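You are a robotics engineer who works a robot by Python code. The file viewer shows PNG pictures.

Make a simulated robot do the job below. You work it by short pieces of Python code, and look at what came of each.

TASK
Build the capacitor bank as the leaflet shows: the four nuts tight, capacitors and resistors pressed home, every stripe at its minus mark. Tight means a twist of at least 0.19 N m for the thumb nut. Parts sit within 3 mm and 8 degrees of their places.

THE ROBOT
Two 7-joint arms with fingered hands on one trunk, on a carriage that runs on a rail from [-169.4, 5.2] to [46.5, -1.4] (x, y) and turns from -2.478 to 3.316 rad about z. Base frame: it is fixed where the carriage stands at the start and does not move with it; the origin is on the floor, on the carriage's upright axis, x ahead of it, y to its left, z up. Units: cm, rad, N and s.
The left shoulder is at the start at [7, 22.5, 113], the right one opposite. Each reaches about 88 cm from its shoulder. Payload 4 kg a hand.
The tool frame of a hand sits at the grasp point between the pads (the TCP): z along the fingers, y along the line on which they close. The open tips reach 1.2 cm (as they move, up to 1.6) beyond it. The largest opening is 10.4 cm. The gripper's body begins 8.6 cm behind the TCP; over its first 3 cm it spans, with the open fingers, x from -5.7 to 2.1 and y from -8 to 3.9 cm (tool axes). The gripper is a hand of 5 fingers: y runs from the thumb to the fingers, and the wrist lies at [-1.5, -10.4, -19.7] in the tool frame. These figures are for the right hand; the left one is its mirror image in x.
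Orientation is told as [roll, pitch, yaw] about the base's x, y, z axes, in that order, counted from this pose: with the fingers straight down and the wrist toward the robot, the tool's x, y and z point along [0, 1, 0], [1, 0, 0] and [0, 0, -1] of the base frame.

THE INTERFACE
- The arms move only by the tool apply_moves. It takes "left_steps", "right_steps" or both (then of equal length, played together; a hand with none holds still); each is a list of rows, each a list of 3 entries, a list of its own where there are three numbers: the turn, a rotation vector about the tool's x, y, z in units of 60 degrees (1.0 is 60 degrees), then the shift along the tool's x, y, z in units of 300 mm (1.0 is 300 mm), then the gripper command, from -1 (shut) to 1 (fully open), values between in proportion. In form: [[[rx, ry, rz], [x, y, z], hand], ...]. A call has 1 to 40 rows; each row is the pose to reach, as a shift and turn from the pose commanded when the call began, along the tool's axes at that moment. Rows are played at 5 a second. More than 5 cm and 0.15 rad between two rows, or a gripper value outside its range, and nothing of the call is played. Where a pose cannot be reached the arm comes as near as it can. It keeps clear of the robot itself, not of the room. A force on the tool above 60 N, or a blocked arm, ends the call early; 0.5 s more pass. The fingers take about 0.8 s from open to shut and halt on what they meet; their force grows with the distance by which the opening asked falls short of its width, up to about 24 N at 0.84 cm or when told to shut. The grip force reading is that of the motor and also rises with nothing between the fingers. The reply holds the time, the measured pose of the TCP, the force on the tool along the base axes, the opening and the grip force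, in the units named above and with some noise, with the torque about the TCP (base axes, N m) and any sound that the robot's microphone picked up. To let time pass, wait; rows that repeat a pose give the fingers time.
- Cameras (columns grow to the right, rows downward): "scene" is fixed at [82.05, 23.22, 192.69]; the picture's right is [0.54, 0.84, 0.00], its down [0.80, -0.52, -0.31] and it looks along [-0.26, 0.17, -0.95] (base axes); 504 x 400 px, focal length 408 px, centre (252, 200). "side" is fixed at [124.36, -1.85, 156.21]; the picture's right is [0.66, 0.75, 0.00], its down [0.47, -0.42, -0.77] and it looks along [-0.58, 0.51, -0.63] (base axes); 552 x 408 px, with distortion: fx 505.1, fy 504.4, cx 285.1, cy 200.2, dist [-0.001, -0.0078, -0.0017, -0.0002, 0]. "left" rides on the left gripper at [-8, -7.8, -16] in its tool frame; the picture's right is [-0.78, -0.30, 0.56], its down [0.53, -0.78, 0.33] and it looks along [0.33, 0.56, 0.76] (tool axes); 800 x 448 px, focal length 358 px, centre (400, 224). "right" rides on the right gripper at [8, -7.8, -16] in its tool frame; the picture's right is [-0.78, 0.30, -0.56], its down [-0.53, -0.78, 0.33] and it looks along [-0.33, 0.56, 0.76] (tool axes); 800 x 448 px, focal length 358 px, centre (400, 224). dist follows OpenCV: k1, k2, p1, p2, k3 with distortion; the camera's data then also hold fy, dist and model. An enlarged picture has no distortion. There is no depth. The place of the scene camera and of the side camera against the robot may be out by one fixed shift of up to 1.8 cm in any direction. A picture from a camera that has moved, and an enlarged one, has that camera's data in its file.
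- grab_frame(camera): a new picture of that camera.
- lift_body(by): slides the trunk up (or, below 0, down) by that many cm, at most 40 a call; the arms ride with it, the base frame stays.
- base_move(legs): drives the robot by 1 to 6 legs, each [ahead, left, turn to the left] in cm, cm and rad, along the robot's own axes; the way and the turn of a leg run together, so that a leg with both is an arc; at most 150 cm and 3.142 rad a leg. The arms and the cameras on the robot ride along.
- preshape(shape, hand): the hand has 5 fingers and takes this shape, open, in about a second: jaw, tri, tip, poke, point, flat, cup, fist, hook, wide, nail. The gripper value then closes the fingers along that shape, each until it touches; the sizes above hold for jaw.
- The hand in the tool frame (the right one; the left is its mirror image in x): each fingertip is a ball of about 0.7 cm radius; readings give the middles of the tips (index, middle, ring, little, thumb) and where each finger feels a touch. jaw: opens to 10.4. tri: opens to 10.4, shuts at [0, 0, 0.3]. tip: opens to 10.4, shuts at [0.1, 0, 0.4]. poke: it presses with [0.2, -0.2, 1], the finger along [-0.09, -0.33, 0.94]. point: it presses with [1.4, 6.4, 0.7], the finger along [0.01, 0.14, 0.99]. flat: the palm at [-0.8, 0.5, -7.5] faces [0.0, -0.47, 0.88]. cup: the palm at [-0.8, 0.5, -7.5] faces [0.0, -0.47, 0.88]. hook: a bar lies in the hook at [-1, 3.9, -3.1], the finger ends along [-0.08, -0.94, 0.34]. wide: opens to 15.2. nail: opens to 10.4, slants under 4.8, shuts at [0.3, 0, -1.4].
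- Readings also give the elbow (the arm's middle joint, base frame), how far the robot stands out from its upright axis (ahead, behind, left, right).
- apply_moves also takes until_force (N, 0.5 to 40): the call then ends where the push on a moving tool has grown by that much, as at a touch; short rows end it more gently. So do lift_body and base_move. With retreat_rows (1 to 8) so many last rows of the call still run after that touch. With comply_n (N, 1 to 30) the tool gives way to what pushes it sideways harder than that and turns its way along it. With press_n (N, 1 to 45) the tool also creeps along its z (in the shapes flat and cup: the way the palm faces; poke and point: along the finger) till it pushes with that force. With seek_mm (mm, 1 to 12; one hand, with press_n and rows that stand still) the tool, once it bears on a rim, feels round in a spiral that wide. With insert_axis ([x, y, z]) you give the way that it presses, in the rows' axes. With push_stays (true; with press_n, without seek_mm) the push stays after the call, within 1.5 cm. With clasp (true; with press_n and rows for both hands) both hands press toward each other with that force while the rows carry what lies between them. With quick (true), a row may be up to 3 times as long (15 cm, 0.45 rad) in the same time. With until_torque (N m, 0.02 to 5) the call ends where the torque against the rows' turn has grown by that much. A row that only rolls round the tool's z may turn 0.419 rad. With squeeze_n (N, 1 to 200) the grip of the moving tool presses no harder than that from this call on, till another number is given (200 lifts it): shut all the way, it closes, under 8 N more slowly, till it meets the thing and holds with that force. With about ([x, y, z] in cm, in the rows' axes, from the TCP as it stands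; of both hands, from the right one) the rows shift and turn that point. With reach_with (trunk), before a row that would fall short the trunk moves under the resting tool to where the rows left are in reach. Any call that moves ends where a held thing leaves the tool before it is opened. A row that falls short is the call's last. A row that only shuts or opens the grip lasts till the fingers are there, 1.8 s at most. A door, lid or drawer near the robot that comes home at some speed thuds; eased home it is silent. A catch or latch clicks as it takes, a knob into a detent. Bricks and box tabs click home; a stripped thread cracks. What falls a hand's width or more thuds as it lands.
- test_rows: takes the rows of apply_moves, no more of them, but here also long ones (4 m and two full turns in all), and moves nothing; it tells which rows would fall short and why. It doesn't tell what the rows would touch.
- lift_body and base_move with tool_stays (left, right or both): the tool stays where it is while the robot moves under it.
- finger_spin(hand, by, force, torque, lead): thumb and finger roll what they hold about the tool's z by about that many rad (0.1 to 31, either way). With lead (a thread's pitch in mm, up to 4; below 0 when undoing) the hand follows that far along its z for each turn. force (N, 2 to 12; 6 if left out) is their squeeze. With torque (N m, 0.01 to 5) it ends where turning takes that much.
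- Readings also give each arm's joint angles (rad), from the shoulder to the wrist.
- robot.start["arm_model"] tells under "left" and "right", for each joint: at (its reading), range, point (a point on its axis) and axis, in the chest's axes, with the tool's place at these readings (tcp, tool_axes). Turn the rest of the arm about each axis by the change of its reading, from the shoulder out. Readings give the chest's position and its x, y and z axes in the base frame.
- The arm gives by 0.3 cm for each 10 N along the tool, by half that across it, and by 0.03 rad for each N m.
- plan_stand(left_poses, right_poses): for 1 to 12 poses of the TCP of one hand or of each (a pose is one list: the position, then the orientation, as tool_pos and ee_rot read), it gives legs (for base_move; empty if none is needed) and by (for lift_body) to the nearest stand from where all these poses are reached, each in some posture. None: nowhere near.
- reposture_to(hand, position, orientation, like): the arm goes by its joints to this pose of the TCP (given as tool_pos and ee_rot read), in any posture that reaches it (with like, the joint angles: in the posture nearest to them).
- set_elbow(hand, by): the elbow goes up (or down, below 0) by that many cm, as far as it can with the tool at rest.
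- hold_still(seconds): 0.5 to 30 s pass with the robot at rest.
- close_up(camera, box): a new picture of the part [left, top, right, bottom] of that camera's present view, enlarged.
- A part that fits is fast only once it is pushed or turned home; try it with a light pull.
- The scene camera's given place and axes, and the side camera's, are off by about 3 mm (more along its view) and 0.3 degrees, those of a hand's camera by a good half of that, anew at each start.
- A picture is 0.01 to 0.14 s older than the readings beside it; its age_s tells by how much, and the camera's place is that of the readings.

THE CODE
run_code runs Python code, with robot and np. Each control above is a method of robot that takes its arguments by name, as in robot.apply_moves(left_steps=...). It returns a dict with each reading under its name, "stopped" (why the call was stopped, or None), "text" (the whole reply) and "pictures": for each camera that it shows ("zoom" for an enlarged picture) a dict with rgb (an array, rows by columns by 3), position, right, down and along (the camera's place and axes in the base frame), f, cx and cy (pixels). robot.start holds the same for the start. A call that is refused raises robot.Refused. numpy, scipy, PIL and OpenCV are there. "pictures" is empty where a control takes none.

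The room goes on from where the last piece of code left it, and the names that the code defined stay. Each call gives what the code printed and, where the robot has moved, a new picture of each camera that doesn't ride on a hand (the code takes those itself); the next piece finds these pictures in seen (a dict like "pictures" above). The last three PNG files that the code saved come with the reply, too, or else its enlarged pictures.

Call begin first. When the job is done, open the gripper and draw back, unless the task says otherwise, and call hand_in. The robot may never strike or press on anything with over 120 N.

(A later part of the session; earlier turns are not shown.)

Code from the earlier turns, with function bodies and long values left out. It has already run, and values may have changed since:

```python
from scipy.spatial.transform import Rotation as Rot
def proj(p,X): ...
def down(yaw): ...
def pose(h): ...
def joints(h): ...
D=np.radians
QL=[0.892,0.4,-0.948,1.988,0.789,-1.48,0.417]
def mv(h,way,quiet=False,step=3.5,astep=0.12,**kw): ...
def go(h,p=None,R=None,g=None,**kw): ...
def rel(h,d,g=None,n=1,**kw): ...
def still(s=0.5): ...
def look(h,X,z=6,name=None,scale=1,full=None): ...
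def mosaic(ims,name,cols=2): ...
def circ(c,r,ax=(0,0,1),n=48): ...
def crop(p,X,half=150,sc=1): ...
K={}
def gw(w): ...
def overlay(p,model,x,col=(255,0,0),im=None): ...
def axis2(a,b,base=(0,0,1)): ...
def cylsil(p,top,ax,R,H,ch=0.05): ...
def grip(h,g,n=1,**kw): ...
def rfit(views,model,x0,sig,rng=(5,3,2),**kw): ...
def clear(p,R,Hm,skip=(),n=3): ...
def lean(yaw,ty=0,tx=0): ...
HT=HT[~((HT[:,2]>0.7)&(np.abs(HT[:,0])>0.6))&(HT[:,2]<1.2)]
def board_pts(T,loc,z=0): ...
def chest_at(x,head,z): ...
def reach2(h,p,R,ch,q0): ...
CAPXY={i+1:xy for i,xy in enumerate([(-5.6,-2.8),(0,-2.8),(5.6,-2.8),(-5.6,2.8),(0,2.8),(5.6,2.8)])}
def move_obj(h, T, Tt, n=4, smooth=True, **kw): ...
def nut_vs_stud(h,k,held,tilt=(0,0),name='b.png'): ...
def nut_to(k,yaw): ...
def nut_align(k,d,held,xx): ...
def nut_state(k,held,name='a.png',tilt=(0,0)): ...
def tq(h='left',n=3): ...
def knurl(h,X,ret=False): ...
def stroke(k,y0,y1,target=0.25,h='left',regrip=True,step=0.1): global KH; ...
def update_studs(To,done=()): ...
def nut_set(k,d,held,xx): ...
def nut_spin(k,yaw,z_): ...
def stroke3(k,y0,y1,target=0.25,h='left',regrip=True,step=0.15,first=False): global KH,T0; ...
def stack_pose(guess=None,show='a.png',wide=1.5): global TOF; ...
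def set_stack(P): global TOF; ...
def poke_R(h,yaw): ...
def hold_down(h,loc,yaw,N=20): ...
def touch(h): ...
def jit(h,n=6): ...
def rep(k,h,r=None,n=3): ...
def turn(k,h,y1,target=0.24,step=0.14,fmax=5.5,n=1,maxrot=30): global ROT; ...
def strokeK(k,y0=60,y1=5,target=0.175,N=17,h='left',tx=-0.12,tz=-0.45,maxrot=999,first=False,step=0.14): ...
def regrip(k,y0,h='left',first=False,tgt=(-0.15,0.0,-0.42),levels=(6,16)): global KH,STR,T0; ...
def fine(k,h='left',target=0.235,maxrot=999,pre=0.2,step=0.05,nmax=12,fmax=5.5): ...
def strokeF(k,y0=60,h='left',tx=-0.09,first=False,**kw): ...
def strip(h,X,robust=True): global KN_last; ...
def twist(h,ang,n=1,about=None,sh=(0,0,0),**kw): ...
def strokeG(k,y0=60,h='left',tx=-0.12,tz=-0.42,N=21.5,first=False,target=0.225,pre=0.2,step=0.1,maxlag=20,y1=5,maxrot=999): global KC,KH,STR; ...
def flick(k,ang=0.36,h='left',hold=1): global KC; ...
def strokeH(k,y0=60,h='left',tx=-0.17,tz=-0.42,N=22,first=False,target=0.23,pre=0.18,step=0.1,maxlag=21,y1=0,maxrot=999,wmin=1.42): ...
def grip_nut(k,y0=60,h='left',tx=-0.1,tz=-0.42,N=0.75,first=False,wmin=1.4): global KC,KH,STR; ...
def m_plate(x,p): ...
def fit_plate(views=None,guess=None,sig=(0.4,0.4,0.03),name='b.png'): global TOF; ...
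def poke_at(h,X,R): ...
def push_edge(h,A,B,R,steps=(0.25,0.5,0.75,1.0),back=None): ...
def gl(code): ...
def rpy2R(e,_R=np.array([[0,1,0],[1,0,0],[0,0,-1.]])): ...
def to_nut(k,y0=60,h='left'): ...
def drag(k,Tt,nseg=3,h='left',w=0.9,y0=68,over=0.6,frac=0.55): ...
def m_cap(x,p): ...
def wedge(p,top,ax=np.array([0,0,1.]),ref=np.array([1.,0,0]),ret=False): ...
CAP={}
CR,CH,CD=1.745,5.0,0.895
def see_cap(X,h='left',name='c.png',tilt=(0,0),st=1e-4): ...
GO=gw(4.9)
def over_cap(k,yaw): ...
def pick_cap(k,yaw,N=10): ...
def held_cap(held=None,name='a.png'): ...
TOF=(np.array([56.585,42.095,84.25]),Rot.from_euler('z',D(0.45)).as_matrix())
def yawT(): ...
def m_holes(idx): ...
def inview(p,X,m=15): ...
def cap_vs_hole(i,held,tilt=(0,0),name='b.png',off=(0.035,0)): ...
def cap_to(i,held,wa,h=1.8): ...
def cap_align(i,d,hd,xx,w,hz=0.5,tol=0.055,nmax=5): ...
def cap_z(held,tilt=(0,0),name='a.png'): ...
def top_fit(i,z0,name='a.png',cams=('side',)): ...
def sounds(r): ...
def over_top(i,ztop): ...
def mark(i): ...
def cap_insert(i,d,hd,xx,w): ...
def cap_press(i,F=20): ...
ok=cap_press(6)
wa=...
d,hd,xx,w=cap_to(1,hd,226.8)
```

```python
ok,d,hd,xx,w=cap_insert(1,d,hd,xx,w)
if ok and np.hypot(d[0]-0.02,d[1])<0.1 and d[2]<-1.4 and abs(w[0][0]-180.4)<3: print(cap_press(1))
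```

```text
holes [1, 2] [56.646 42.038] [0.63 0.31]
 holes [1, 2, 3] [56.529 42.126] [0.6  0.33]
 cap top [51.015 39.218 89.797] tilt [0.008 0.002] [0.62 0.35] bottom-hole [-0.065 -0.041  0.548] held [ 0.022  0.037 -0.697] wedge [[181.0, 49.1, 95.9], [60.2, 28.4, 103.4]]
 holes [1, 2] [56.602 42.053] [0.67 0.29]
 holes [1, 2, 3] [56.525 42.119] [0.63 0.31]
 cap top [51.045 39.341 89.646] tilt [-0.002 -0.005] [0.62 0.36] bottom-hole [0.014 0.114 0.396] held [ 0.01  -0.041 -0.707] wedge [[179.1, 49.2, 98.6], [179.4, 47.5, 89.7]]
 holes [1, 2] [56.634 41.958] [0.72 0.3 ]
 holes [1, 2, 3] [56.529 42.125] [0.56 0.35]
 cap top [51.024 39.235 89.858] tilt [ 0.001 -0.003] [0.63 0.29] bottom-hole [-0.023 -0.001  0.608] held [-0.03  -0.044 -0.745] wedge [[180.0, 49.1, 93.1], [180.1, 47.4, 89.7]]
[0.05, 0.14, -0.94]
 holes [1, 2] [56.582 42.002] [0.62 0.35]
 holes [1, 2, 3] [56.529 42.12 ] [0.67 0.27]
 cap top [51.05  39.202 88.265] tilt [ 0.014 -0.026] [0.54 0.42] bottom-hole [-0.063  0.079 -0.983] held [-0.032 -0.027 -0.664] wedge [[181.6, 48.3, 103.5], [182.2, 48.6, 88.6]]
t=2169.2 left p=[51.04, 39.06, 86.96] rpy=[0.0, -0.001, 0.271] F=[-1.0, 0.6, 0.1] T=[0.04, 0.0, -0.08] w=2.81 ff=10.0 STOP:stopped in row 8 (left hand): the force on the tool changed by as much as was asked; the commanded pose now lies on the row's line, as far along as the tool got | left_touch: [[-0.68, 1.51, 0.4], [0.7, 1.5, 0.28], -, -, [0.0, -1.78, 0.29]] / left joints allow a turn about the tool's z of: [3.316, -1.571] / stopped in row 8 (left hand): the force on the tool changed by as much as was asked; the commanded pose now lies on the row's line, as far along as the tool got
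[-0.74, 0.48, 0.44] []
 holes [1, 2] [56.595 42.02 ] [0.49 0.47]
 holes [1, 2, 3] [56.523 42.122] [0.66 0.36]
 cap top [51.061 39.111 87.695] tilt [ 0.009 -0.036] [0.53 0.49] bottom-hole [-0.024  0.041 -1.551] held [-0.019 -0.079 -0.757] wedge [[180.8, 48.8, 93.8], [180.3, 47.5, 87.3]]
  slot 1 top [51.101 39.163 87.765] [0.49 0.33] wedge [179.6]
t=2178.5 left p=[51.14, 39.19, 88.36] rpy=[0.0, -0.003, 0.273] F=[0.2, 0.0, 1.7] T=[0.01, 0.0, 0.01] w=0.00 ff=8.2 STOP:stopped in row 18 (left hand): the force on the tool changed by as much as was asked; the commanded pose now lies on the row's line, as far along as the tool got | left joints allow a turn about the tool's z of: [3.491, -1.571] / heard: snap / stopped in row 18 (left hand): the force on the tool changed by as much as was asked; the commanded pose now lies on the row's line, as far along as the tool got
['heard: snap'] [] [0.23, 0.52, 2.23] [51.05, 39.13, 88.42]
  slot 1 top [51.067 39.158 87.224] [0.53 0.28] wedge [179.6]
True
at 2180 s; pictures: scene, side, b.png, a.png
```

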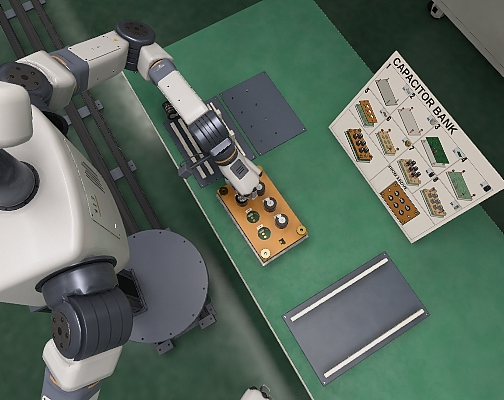

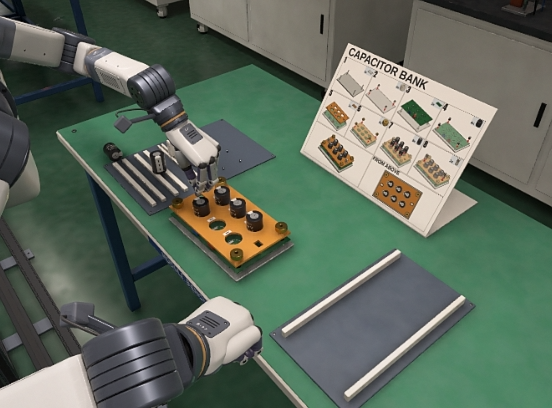

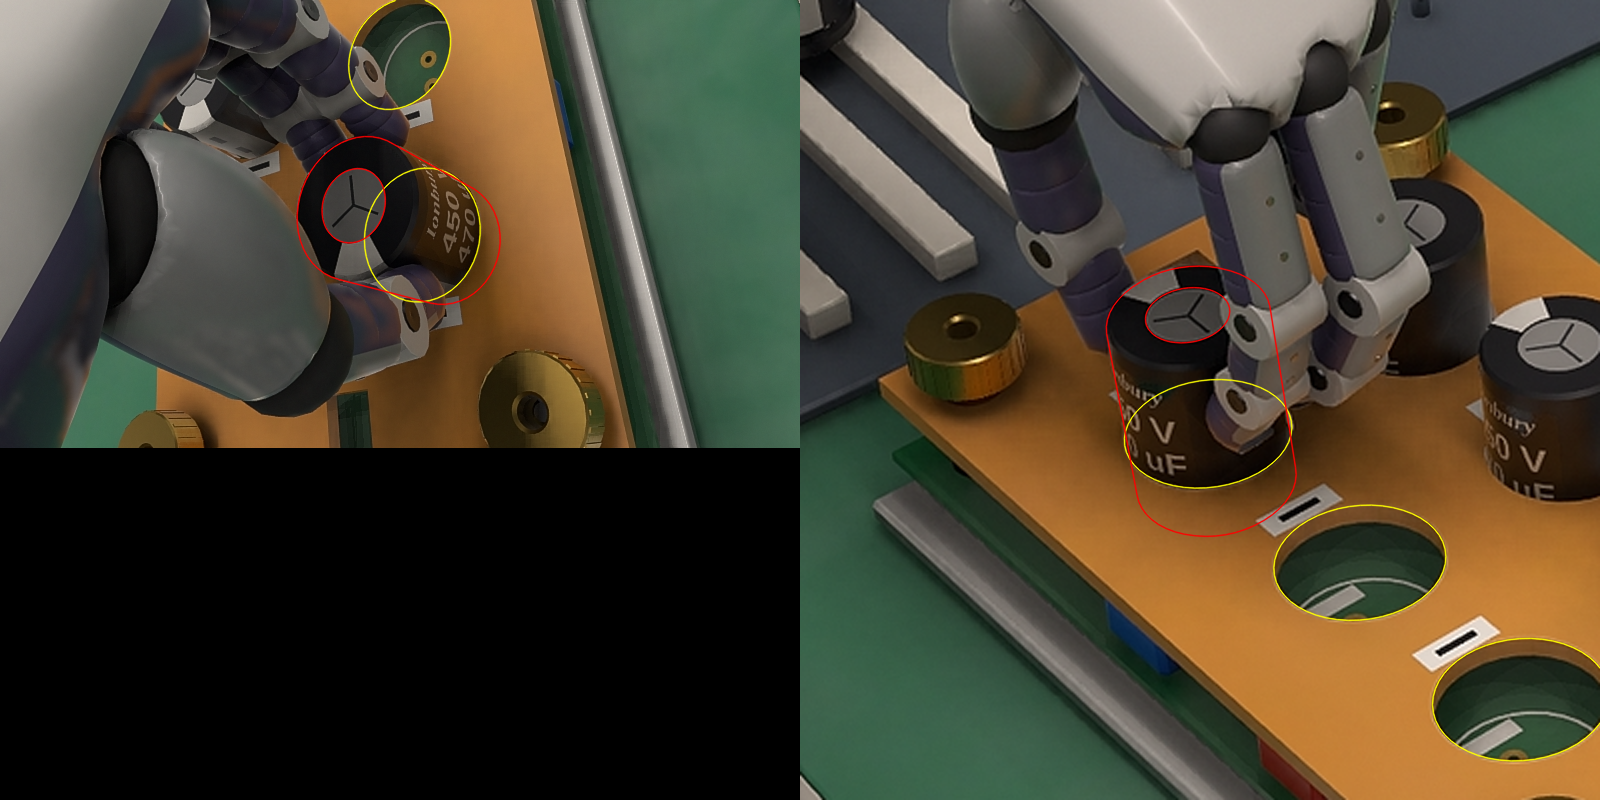

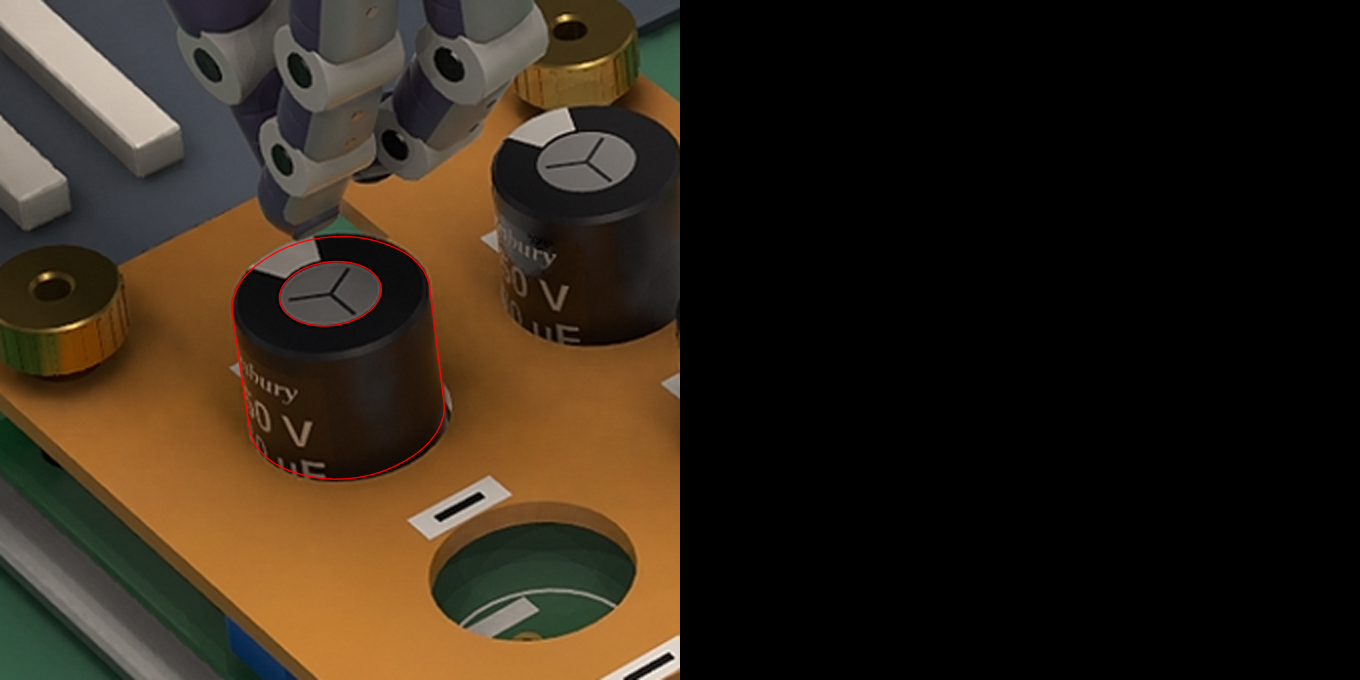

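```python
rel('left',[0,0,3],quiet=True)
over_cap('cD',-48); hd,xx,wa=pick_cap('cD',-48)
SPOT=np.array([34.88,41.63,86.5]); Rr=down(D(64)); p_=SPOT+[0,0,1.6]-Rr@hd
mv('left',[([*p_[:2],92],Rr,-1)],quiet=True,step=3,astep=0.1); go('left',p_,Rr,quiet=True); still(); joints('left')
hd,xx,wa=held_cap(hd); print(xx[:3]-axis2(*xx[3:5])*5-SPOT+[0,0,5])
```

```text
[(1.92, 'r2', [1.0, -4.0, -0.7]), (3.1, 'rails', [-0.2, -2.8, 1.1])]
left q [ 0.984  0.969 -1.272  1.778  1.868 -1.428 -1.578] margin [1.98 1.37 1.29 0.74 0.99 0.58 1.42] elbow [-1.64, 29.71, 114.31] chest z 125.4
[27.853 41.721 86.445] [0.8  0.37] (np.float64(340.29966428599056), np.float64(47.79773429952908), np.float64(135.23063013466702))
 stage 0 X [27.892 41.833 86.356  0.    -0.   ] [0.79 0.37] err [-0.32  -0.319  2.746]
 stage 1 X [27.788 41.77  86.382  0.     0.   ] [0.65 0.29] err [0.059 0.032 0.879]
 stage 2 X [27.846 41.711 86.443  0.    -0.   ] [0.67 0.31] err [ 0.045  0.04  -0.069]
t=2189.3 left p=[27.67, 41.89, 85.51] rpy=[0.0, 0.006, -0.837] F=[0.5, 0.5, 0.0] T=[0.03, -0.02, 0.01] w=2.94 ff=4.4 | left_touch: [[-0.54, 1.58, 0.46], [0.79, 1.56, 0.41], -, -, [-0.12, -1.78, 0.29]] / left joints allow a turn about the tool's z of: [2.094, -3.142]
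t=2190.2 left p=[27.67, 41.88, 85.5] rpy=[0.0, 0.006, -0.837] F=[-0.1, 1.4, -0.1] T=[0.02, -0.02, -0.03] w=2.82 ff=9.7 | left_touch: [[-0.62, 1.47, 0.39], [0.7, 1.66, 0.41], -, -, [-0.05, -1.65, 0.23]] / left joints allow a turn about the tool's z of: [2.094, -3.142]
t=2191.5 left p=[27.78, 41.85, 87.5] rpy=[0.0, 0.006, -0.837] F=[1.3, -0.9, -0.5] T=[0.0, 0.02, 0.01] w=2.70 ff=9.6 | left_touch: [[-0.6, 1.52, 0.39], [0.66, 1.61, 0.4], -, -, [-0.02, -1.78, 0.24]] / left joints allow a turn about the tool's z of: [2.094, -3.142]
held [ 0.051  0.005 -0.824] tilt [ 0.007 -0.008] [0.52 0.45] [[341.3, 46.9, 102.3], [276.2, 48.9, 152.3]]
left q [ 0.651  0.96  -1.251  2.276  0.353 -1.176  1.042] margin [1.8  1.36 1.31 0.24 2.51 0.83 1.96] elbow [-2.06, 25.69, 108.94] chest z 125.55
held [ 0.035  0.016 -0.73 ] tilt [0.001 0.001] [0.59 0.44] [[94.6, 47.7, 96.3], [96.3, 47.5, 90.8]]
[0.097 0.08  1.468]
at 2199 s; pictures: scene, side, c.png, a.png
```

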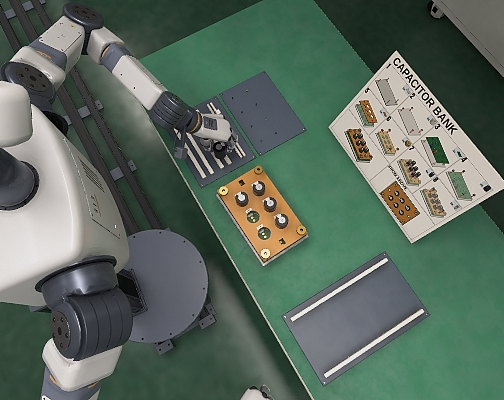

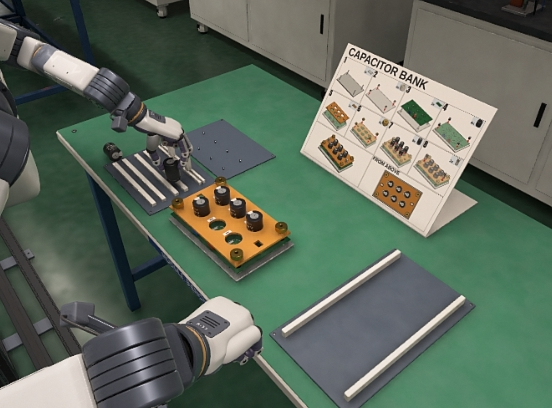

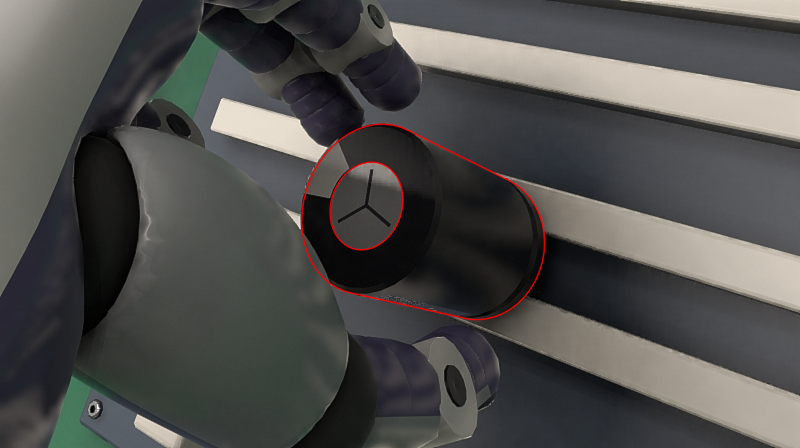

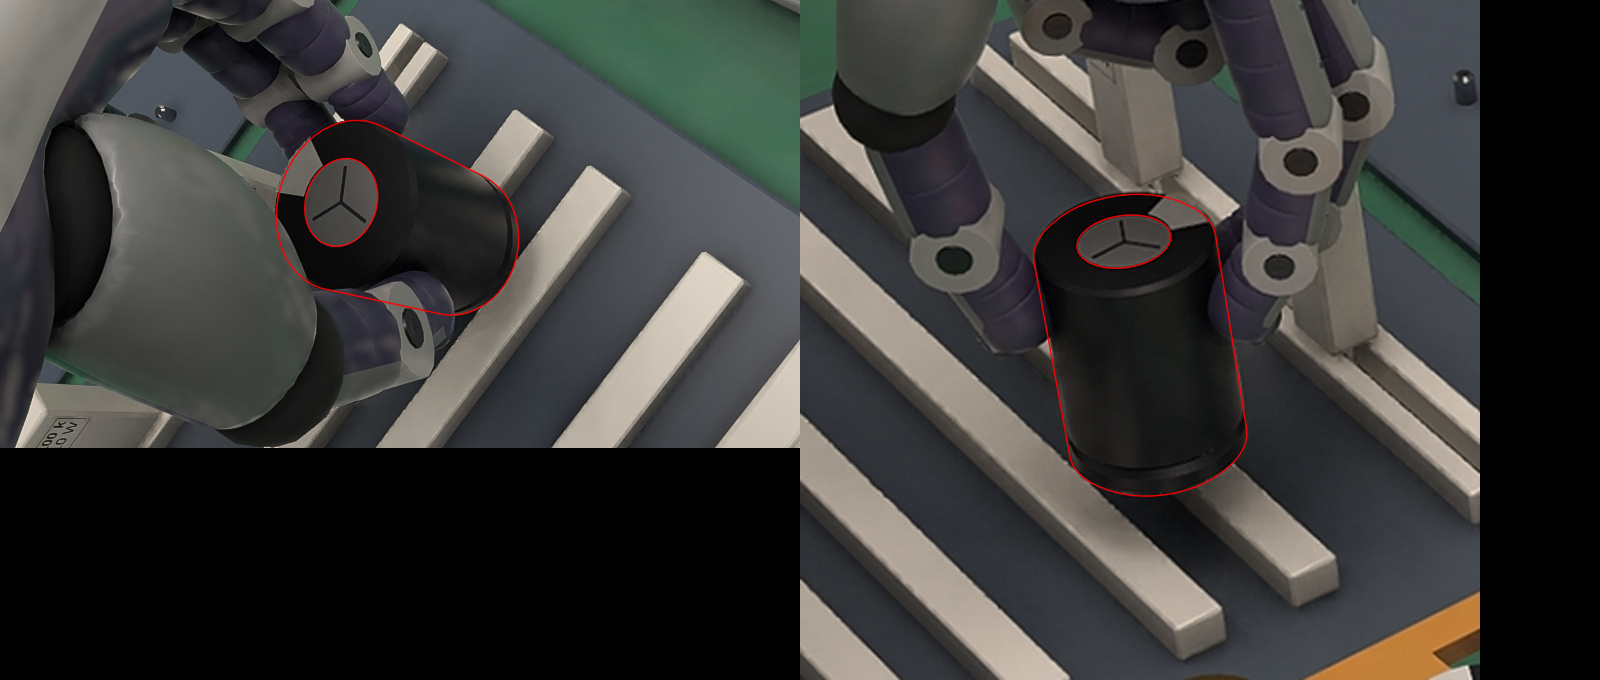

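```python
rel('left',[-0.08,-0.08,-0.4],quiet=True)
r=rel('left',[0,0,-1.5],n=12,until_force=2.5,quiet=True); print(still()['left_mean force'])
hd,xx,wa=held_cap(hd); print(xx[:3])
if xx[2]<86.65:
    grip('left',GO,squeeze_n=6,quiet=True); rel('left',[0,0,3.5],n=3,quiet=True); CAP['cD']=(np.r_[xx[:2],86.5],wa)
    over_cap('cD',-38); hd,xx,wa=pick_cap('cD',-38)
```

```text
t=2202.3 left p=[34.88, 41.4, 85.46] rpy=[0.001, 0.005, 1.114] F=[-0.3, -0.2, 0.3] T=[0.0, -0.04, -0.01] w=2.70 ff=9.7 STOP:stopped in row 12 (left hand): the force on the tool changed by as much as was asked; the commanded pose now lies on the row's line, as far along as the tool got | left_touch: [[-0.54, 1.46, 0.37], [0.74, 1.6, 0.4], -, -, [0.01, -1.78, 0.34]] / left joints allow a turn about the tool's z of: [4.189, -1.047] / stopped in row 12 (left hand): the force on the tool changed by as much as was asked; the commanded pose now lies on the row's line, as far along as the tool got
[-0.38, 0.21, 0.56]
held [ 0.005 -0.061 -0.905] tilt [ 0.004 -0.012] [0.53 0.53] [[93.0, 48.5, 99.1], [94.3, 46.7, 89.6]]
[34.908 41.506 86.337]
[(1.64, 'r1', [1.0, -4.0, -0.7]), (3.1, 'rails', [-0.2, -2.8, 1.1])]
left q [ 1.002  0.871 -1.309  1.824  1.803 -1.262 -1.304] margin [1.97 1.27 1.26 0.69 1.06 0.75 1.7 ] elbow [1.03, 31.98, 113.44] chest z 125.56
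[34.877 41.406 86.45 ] [0.78 0.28] (np.float64(91.71470131770496), np.float64(48.32559110450251), np.float64(131.15838313777954))
 stage 0 X [34.975 41.505 86.403 -0.     0.   ] [0.79 0.38] err [-0.262  0.047  2.701]
 stage 1 X [34.866 41.386 86.453  0.     0.   ] [0.74 0.34] err [ 0.025 -0.078  0.847]
 stage 2 X [34.916 41.366 86.455  0.     0.   ] [0.71 0.27] err [0.025 0.001 0.035]
t=2215.4 left p=[34.68, 41.57, 85.59] rpy=[-0.003, 0.003, -0.663] F=[0.8, 0.5, 0.6] T=[0.01, 0.02, 0.01] w=2.73 ff=4.5 | left_touch: [[-0.66, 1.52, 0.4], [0.62, 1.58, 0.37], -, -, [0.09, -1.81, 0.29]] / left joints allow a turn about the tool's z of: [2.443, -2.793]
t=2216.3 left p=[34.69, 41.58, 85.59] rpy=[-0.003, 0.003, -0.663] F=[-0.6, 0.3, 0.2] T=[-0.02, -0.02, 0.0] w=2.54 ff=9.9 | left_touch: [[-0.84, 1.54, 0.44], [0.58, 1.55, 0.38], -, -, [0.06, -1.88, 0.33]] / left joints allow a turn about the tool's z of: [2.443, -2.793]
t=2217.5 left p=[34.64, 41.39, 87.64] rpy=[-0.003, 0.003, -0.663] F=[0.3, 0.3, -0.4] T=[0.01, 0.0, -0.01] w=2.49 ff=9.9 | left_touch: [[-0.8, 1.6, 0.42], [0.61, 1.57, 0.41], -, -, [-0.02, -1.83, 0.23]] / left joints allow a turn about the tool's z of: [2.443, -2.793]
held [-0.14  -0.146 -0.923] tilt [ 0.007 -0.04 ] [0.37 0.58] [[92.0, 49.0, 95.6], [325.8, 76.0, 153.5]]
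at 2219 s; pictures: scene, side, c.png, a.png
```

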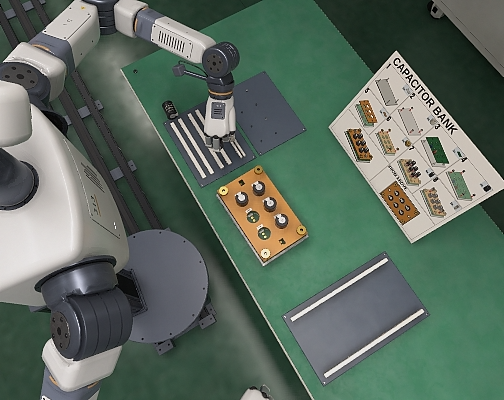

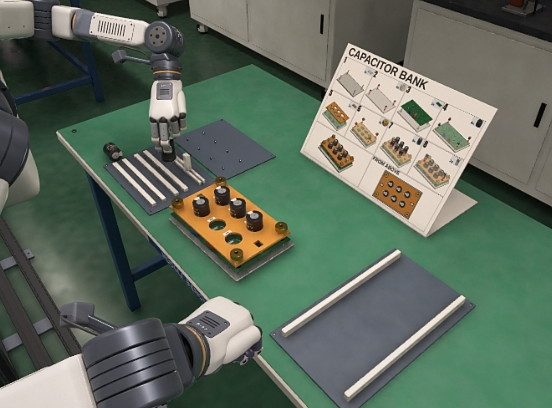

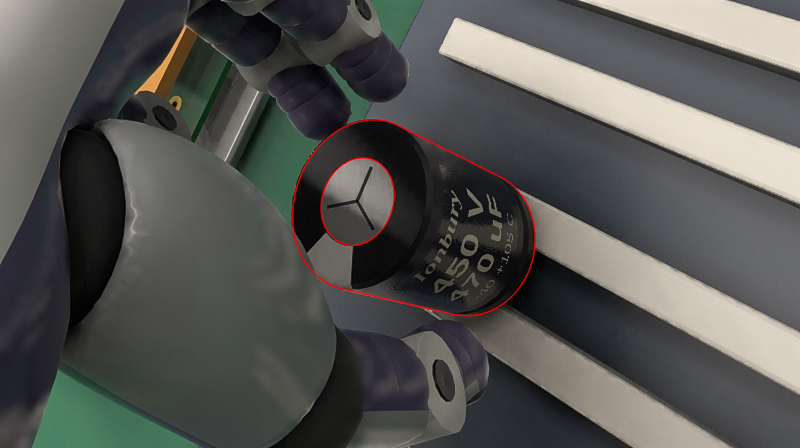

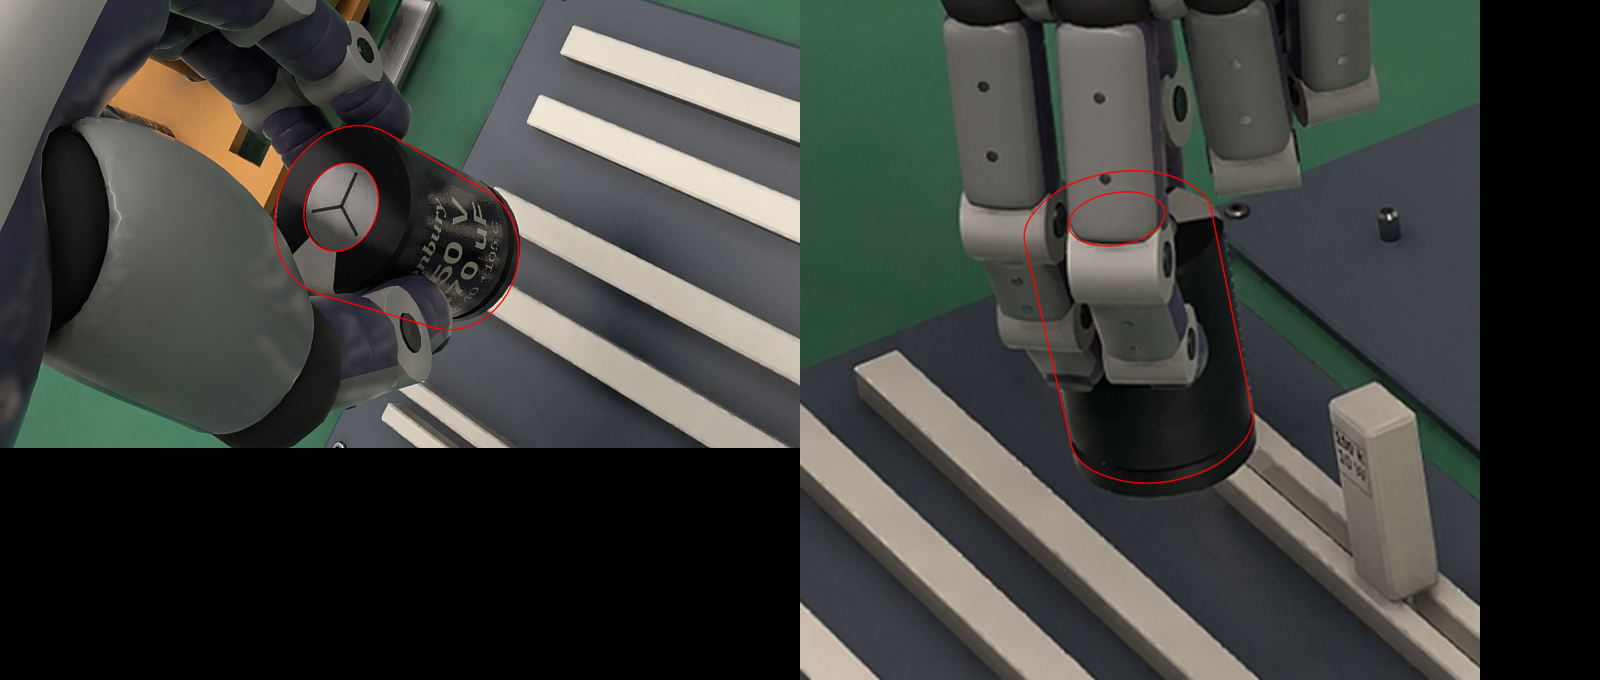

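```python
print(clear(board_pts(TOF,CAPXY[2])[0]+[0,0,2.6],down(D(50)),HT,('table','orange','board','plate'),n=3))
d,hd,xx,w=cap_to(2,np.array([-0.05,-0.1,-0.8]),wa)
```

```text
[(1.04, 'k5', [1.0, 3.2, -0.4]), (1.46, 'k1', [1.0, -3.7, -0.4]), (2.37, 'k6', [-0.5, 3.8, -1.0])]
yaw 50.46023333802175
left q [ 0.855  0.318 -1.379  2.019  0.386 -1.431  0.979] margin [2.01 0.72 1.19 0.49 2.48 0.58 2.02] elbow [17.1, 34.67, 104.25] chest z 125.46
 holes [2, 3] [56.579 42.129] [0.71 0.4 ]
 holes [2, 3] [56.528 42.119] [0.68 0.29]
 cap top [56.711 39.358 91.101] tilt [-0.017  0.022] [0.62 0.33] bottom-hole [ 0.155 -0.045  1.852] held [ 0.006 -0.053 -0.705] wedge [[178.0, 48.6, 109.1], [179.0, 47.9, 96.5]]
at 2225 s; pictures: scene, side, b.png
```

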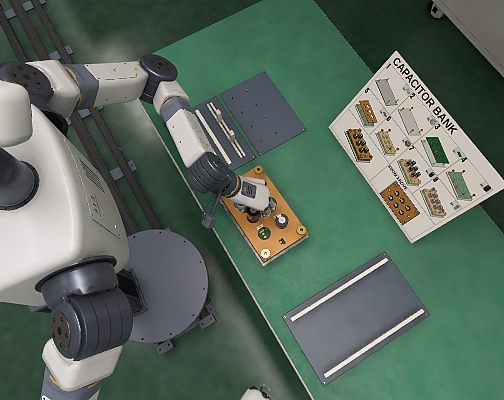

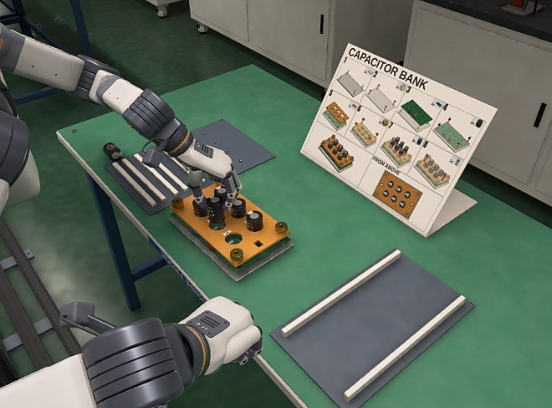

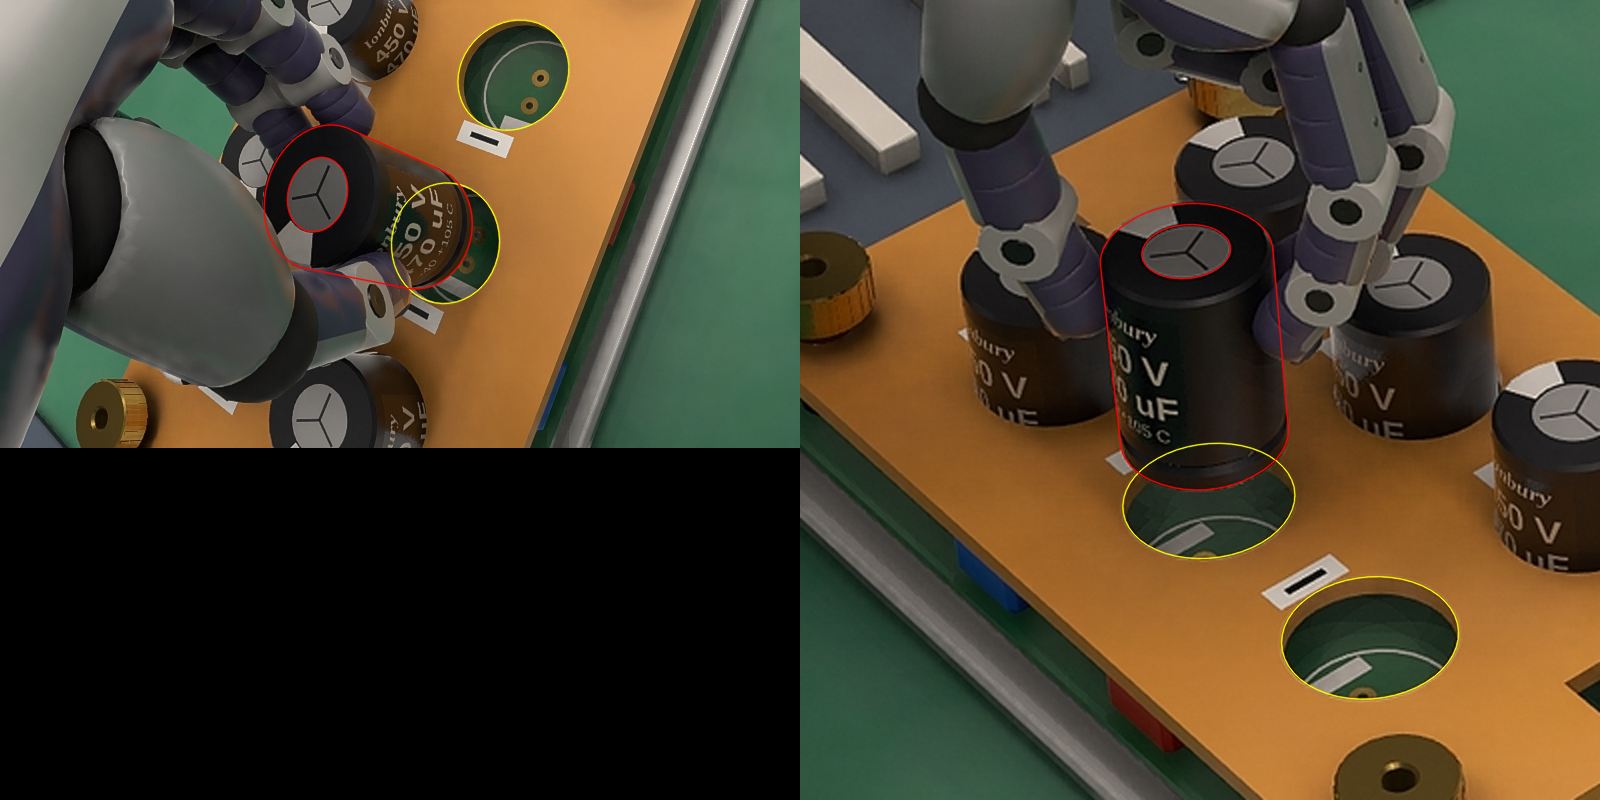

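```python
def cap_straight(i,hd,xx,w):
    ax=axis2(*xx[3:5]); bot=xx[:3]-ax*CH; dw=D(180+np.degrees(yawT())-w[0][0])
    Q=Rot.from_rotvec([0,0,dw])*Rot.from_rotvec(np.cross(ax,[0,0,1]))
    move_obj('left',(bot,np.eye(3)),(bot,Q.as_matrix()),n=2,quiet=True); still()
    return cap_vs_hole(i,hd)
def over_top(i,ztop):
    grip('left',gw(4.05),squeeze_n=6,quiet=True); p0,Rr=pose('left')
    rel('left',[0,0,ztop+1.05+0.9-p0[2]],n=4,quiet=True); z=top_fit(i,ztop)
    grip('left',-1,squeeze_n=8,quiet=True); return z
d,hd,xx,w=cap_straight(2,hd,xx,w)
ok,d,hd,xx,w=cap_insert(2,d,hd,xx,w)
if ok and np.hypot(d[0]-0.02,d[1])<0.1 and d[2]<-1.4 and abs(w[0][0]-180.4)<3: print(cap_press(2))
```

```text
holes [2, 3] [56.689 42.213] [0.66 0.51]
 holes [2, 3] [56.528 42.116] [0.69 0.29]
 cap top [56.779 39.209 90.941] tilt [ 0.021 -0.015] [0.55 0.56] bottom-hole [ 0.031 -0.01   1.693] held [-0.012 -0.01  -0.586] wedge [[181.8, 48.5, 107.0], [184.0, 48.0, 98.2]]
 holes [2, 3] [56.571 42.172] [0.69 0.45]
 holes [2, 3] [56.524 42.114] [0.7  0.36]
 cap top [56.797 39.22  89.644] tilt [ 0.024 -0.018] [0.61 0.34] bottom-hole [0.037 0.014 0.396] held [-0.006 -0.028 -0.656] wedge [[181.2, 48.6, 104.2], [182.0, 47.6, 92.9]]
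[-0.14, -0.04, -0.76]
 holes [2, 3] [56.628 42.01 ] [0.62 0.3 ]
 holes [2, 3] [56.519 42.116] [0.68 0.28]
 cap top [56.764 39.247 88.279] tilt [ 0.023 -0.019] [0.61 0.25] bottom-hole [ 0.005  0.047 -0.969] held [-0.055 -0.081 -0.763] wedge [[181.2, 48.7, 100.1], [181.6, 47.6, 89.7]]
t=2233.7 left p=[56.82, 39.16, 86.94] rpy=[0.028, -0.008, 0.919] F=[-0.1, 0.0, 2.5] T=[0.04, -0.03, -0.03] w=2.72 ff=10.0 STOP:stopped in row 9 (left hand): the force on the tool changed by as much as was asked; the commanded pose now lies on the row's line, as far along as the tool got | left_touch: [[-0.7, 1.38, 0.44], [0.64, 1.49, 0.41], -, -, [0.06, -1.78, 0.29]] / left joints allow a turn about the tool's z of: [4.014, -0.873] / stopped in row 9 (left hand): the force on the tool changed by as much as was asked; the commanded pose now lies on the row's line, as far along as the tool got
[0.19, 0.48, 1.26] []
 holes [2, 3] [56.6   42.125] [0.44 0.57]
 holes [2, 3] [56.503 42.128] [0.66 0.33]
 cap top [56.666 39.197 87.713] tilt [ 0.021 -0.029] [0.48 0.54] bottom-hole [-0.082  0.046 -1.534] held [ 0.101 -0.016 -0.618] wedge [[179.0, 47.8, 104.9], [180.9, 47.7, 90.4]]
at 2234 s; pictures: scene, side, b.png
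```

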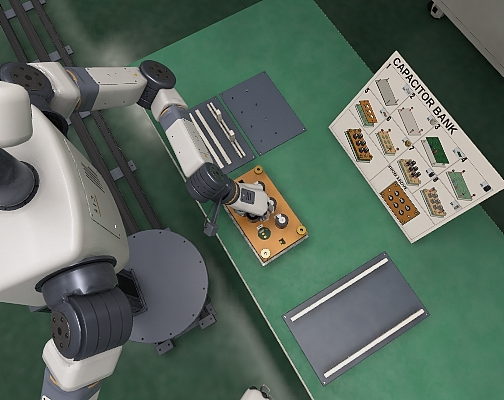

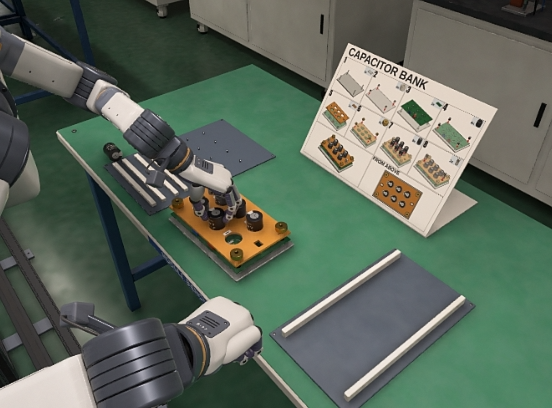

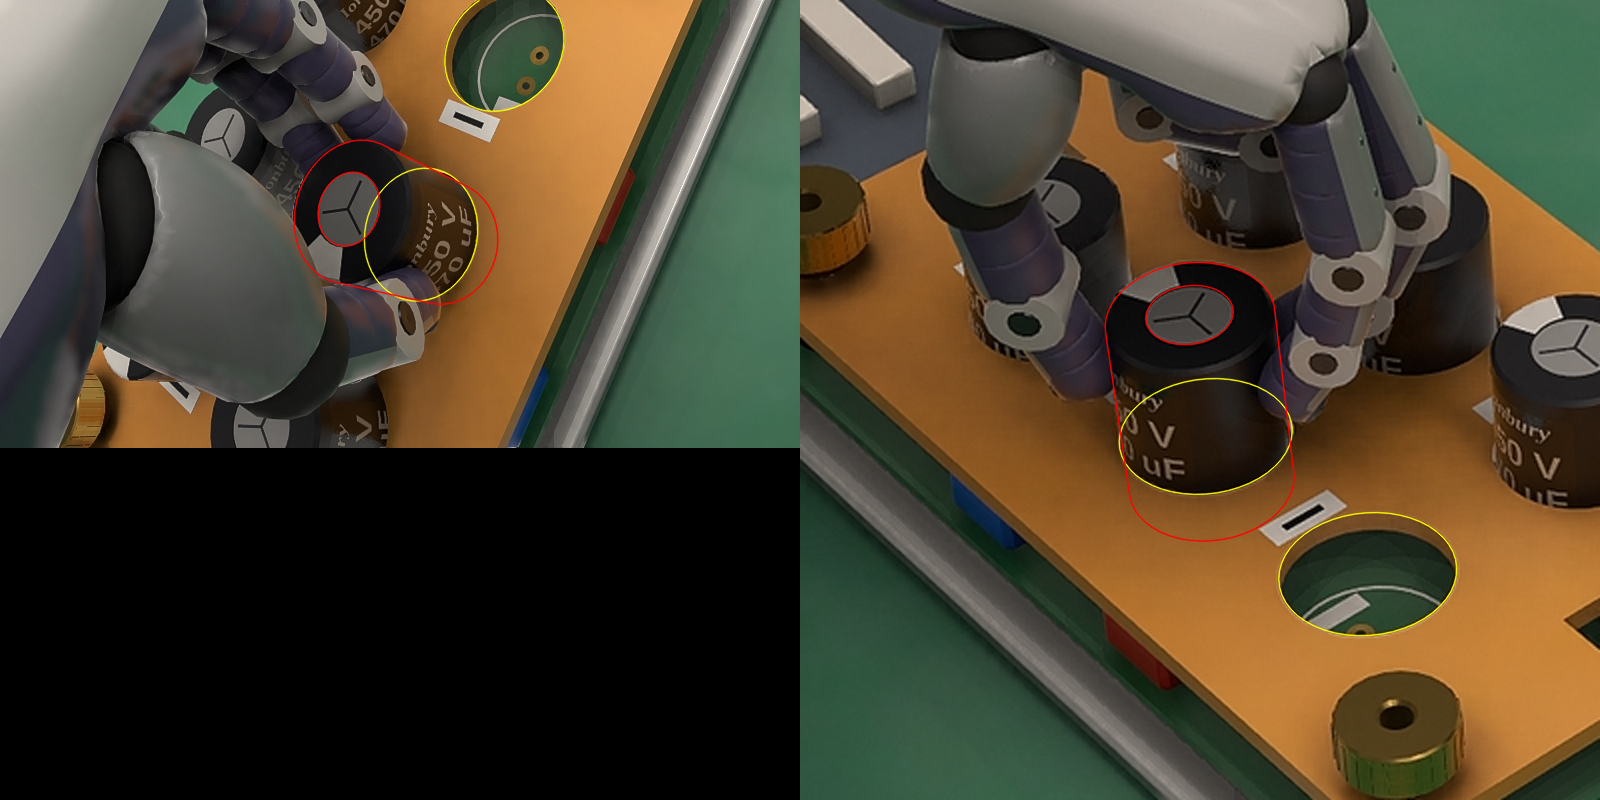

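```python
print(cap_press(2))
```

```text
slot 2 top [56.656 39.145 87.764] [0.51 0.5 ] wedge [179.9]
t=2242.7 left p=[56.89, 39.33, 88.4] rpy=[0.027, -0.007, 0.921] F=[0.5, 1.3, 2.3] T=[-0.01, -0.02, -0.04] w=0.00 ff=8.1 STOP:stopped in row 18 (left hand): the force on the tool changed by as much as was asked; the commanded pose now lies on the row's line, as far along as the tool got | left joints allow a turn about the tool's z of: [4.014, -1.745] / heard: snap / stopped in row 18 (left hand): the force on the tool changed by as much as was asked; the commanded pose now lies on the row's line, as far along as the tool got
['heard: snap'] [] [0.4, 1.0, 3.0] [56.84, 39.28, 88.4]
  slot 2 top [56.646 39.216 87.203] [0.54 0.31] wedge [179.5]
True
at 2244 s; pictures: scene, side, a.png
```

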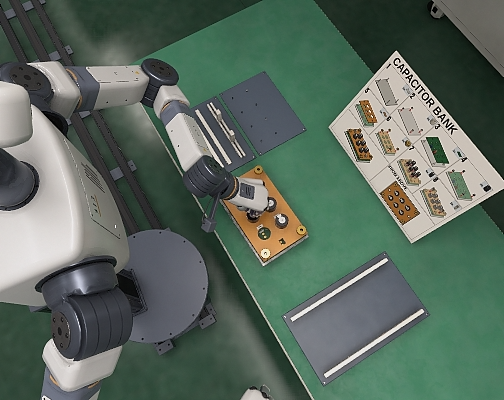

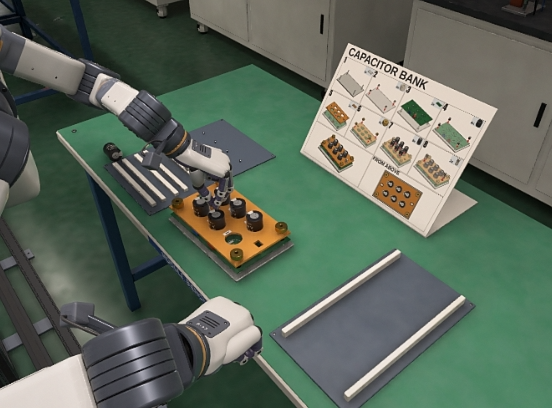

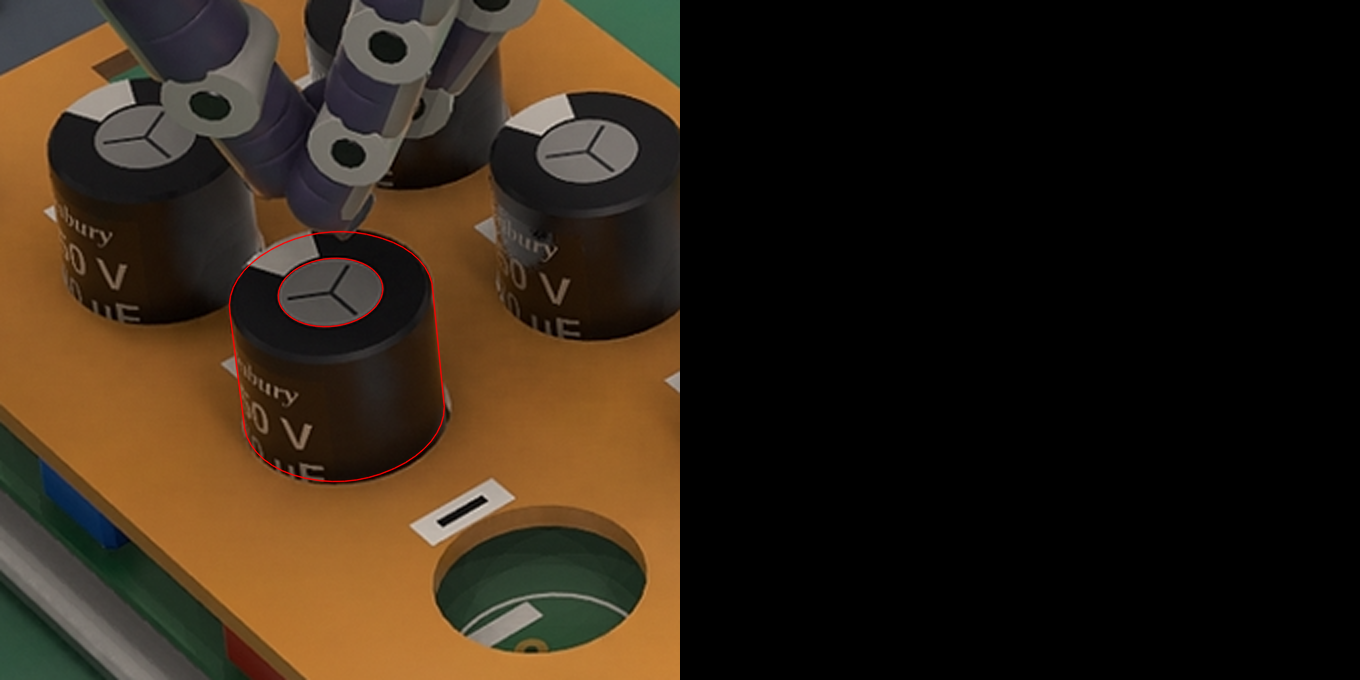

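```python
rel('left',[0,0,4],quiet=True); go('left',[60,52,97],down(D(45)),GO,quiet=True); still()
def m_capL(x,p):
    ax=axis2(x[3],x[4],(1,0,0)); return [cylsil(p,x[:3],ax,CR,CH,0.14),proj(p,circ(x[:3],CD,ax))]
X=np.array([13.8,36.2,82.2]); vs=[crop(look(c,X,z=7),X,190,2) for c in('side','scene')]
print(axis2(0.1,0,(1,0,0)),axis2(0,0.1,(1,0,0)))
xl,q=rfit(vs,m_capL,np.r_[K['cL'],-0.1,0],[0.15,0.15,0.15,0.1,0.1],N=150); axL=axis2(xl[3],xl[4],(1,0,0)); print(xl,axL,q)
print([wedge(v,xl[:3],axL,np.array([0,1.,0])) for v in vs])
mosaic([overlay(v,m_capL,xl) for v in vs],'a.png')
for head,cz in ((82,125),(82,132),(82,138),(95,125),(95,132),(105,125)):
    ch=chest_at(44,head,cz)
    print(head,cz,'pick',[reach2('left',[14.6,36.2,82.2+dz],lean(y,ty),ch,QL) for y in(90,) for ty in (-45,45) for dz in (0,8)],'place',[reach2('left',[30,41.7,85],lean(y,ty),ch,QL) for y in(90,60,30) for ty in (-40,40)])
print(lean(90,45)[:,2])
```

```text
[ 0.995  0.    -0.1  ] [0.995 0.1   0.   ]
[16.231 36.221 82.471 -0.125 -0.114] [ 0.986 -0.113  0.123] [0.48 0.55]
[(np.float64(359.18205733059176), np.float64(49.25621819023752), np.float64(91.77511598843651)), (np.float64(357.65126988250654), np.float64(47.275946869616575), np.float64(90.82932157954448))]
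82 125 pick [0.12, 0.41, 0.29, 0.07] place [0.36, 0.37, 0.61, 0.27, 0.79, 0.19]
82 132 pick [0.83, 0.06, 0.43, 0.26] place [0.56, 0.46, 0.8, 0.46, 0.8, 0.4]
82 138 pick [1.05, 0.76, 0.52, 0.4] place [0.76, 0.48, 0.99, 0.66, 0.79, 0.59]
95 125 pick [0.67, 0.47, 0.4, 0.2] place [0.48, 0.35, 0.75, 0.4, 0.71, 0.31]
95 132 pick [0.85, 0.64, 0.54, 0.37] place [0.67, 0.45, 0.94, 0.59, 0.72, 0.5]
105 125 pick [0.75, 0.55, 0.5, 0.31] place [0.59, 0.32, 0.88, 0.51, 0.66, 0.42]
[-0.707  0.    -0.707]
at 2247 s; pictures: scene, side, a.png
```

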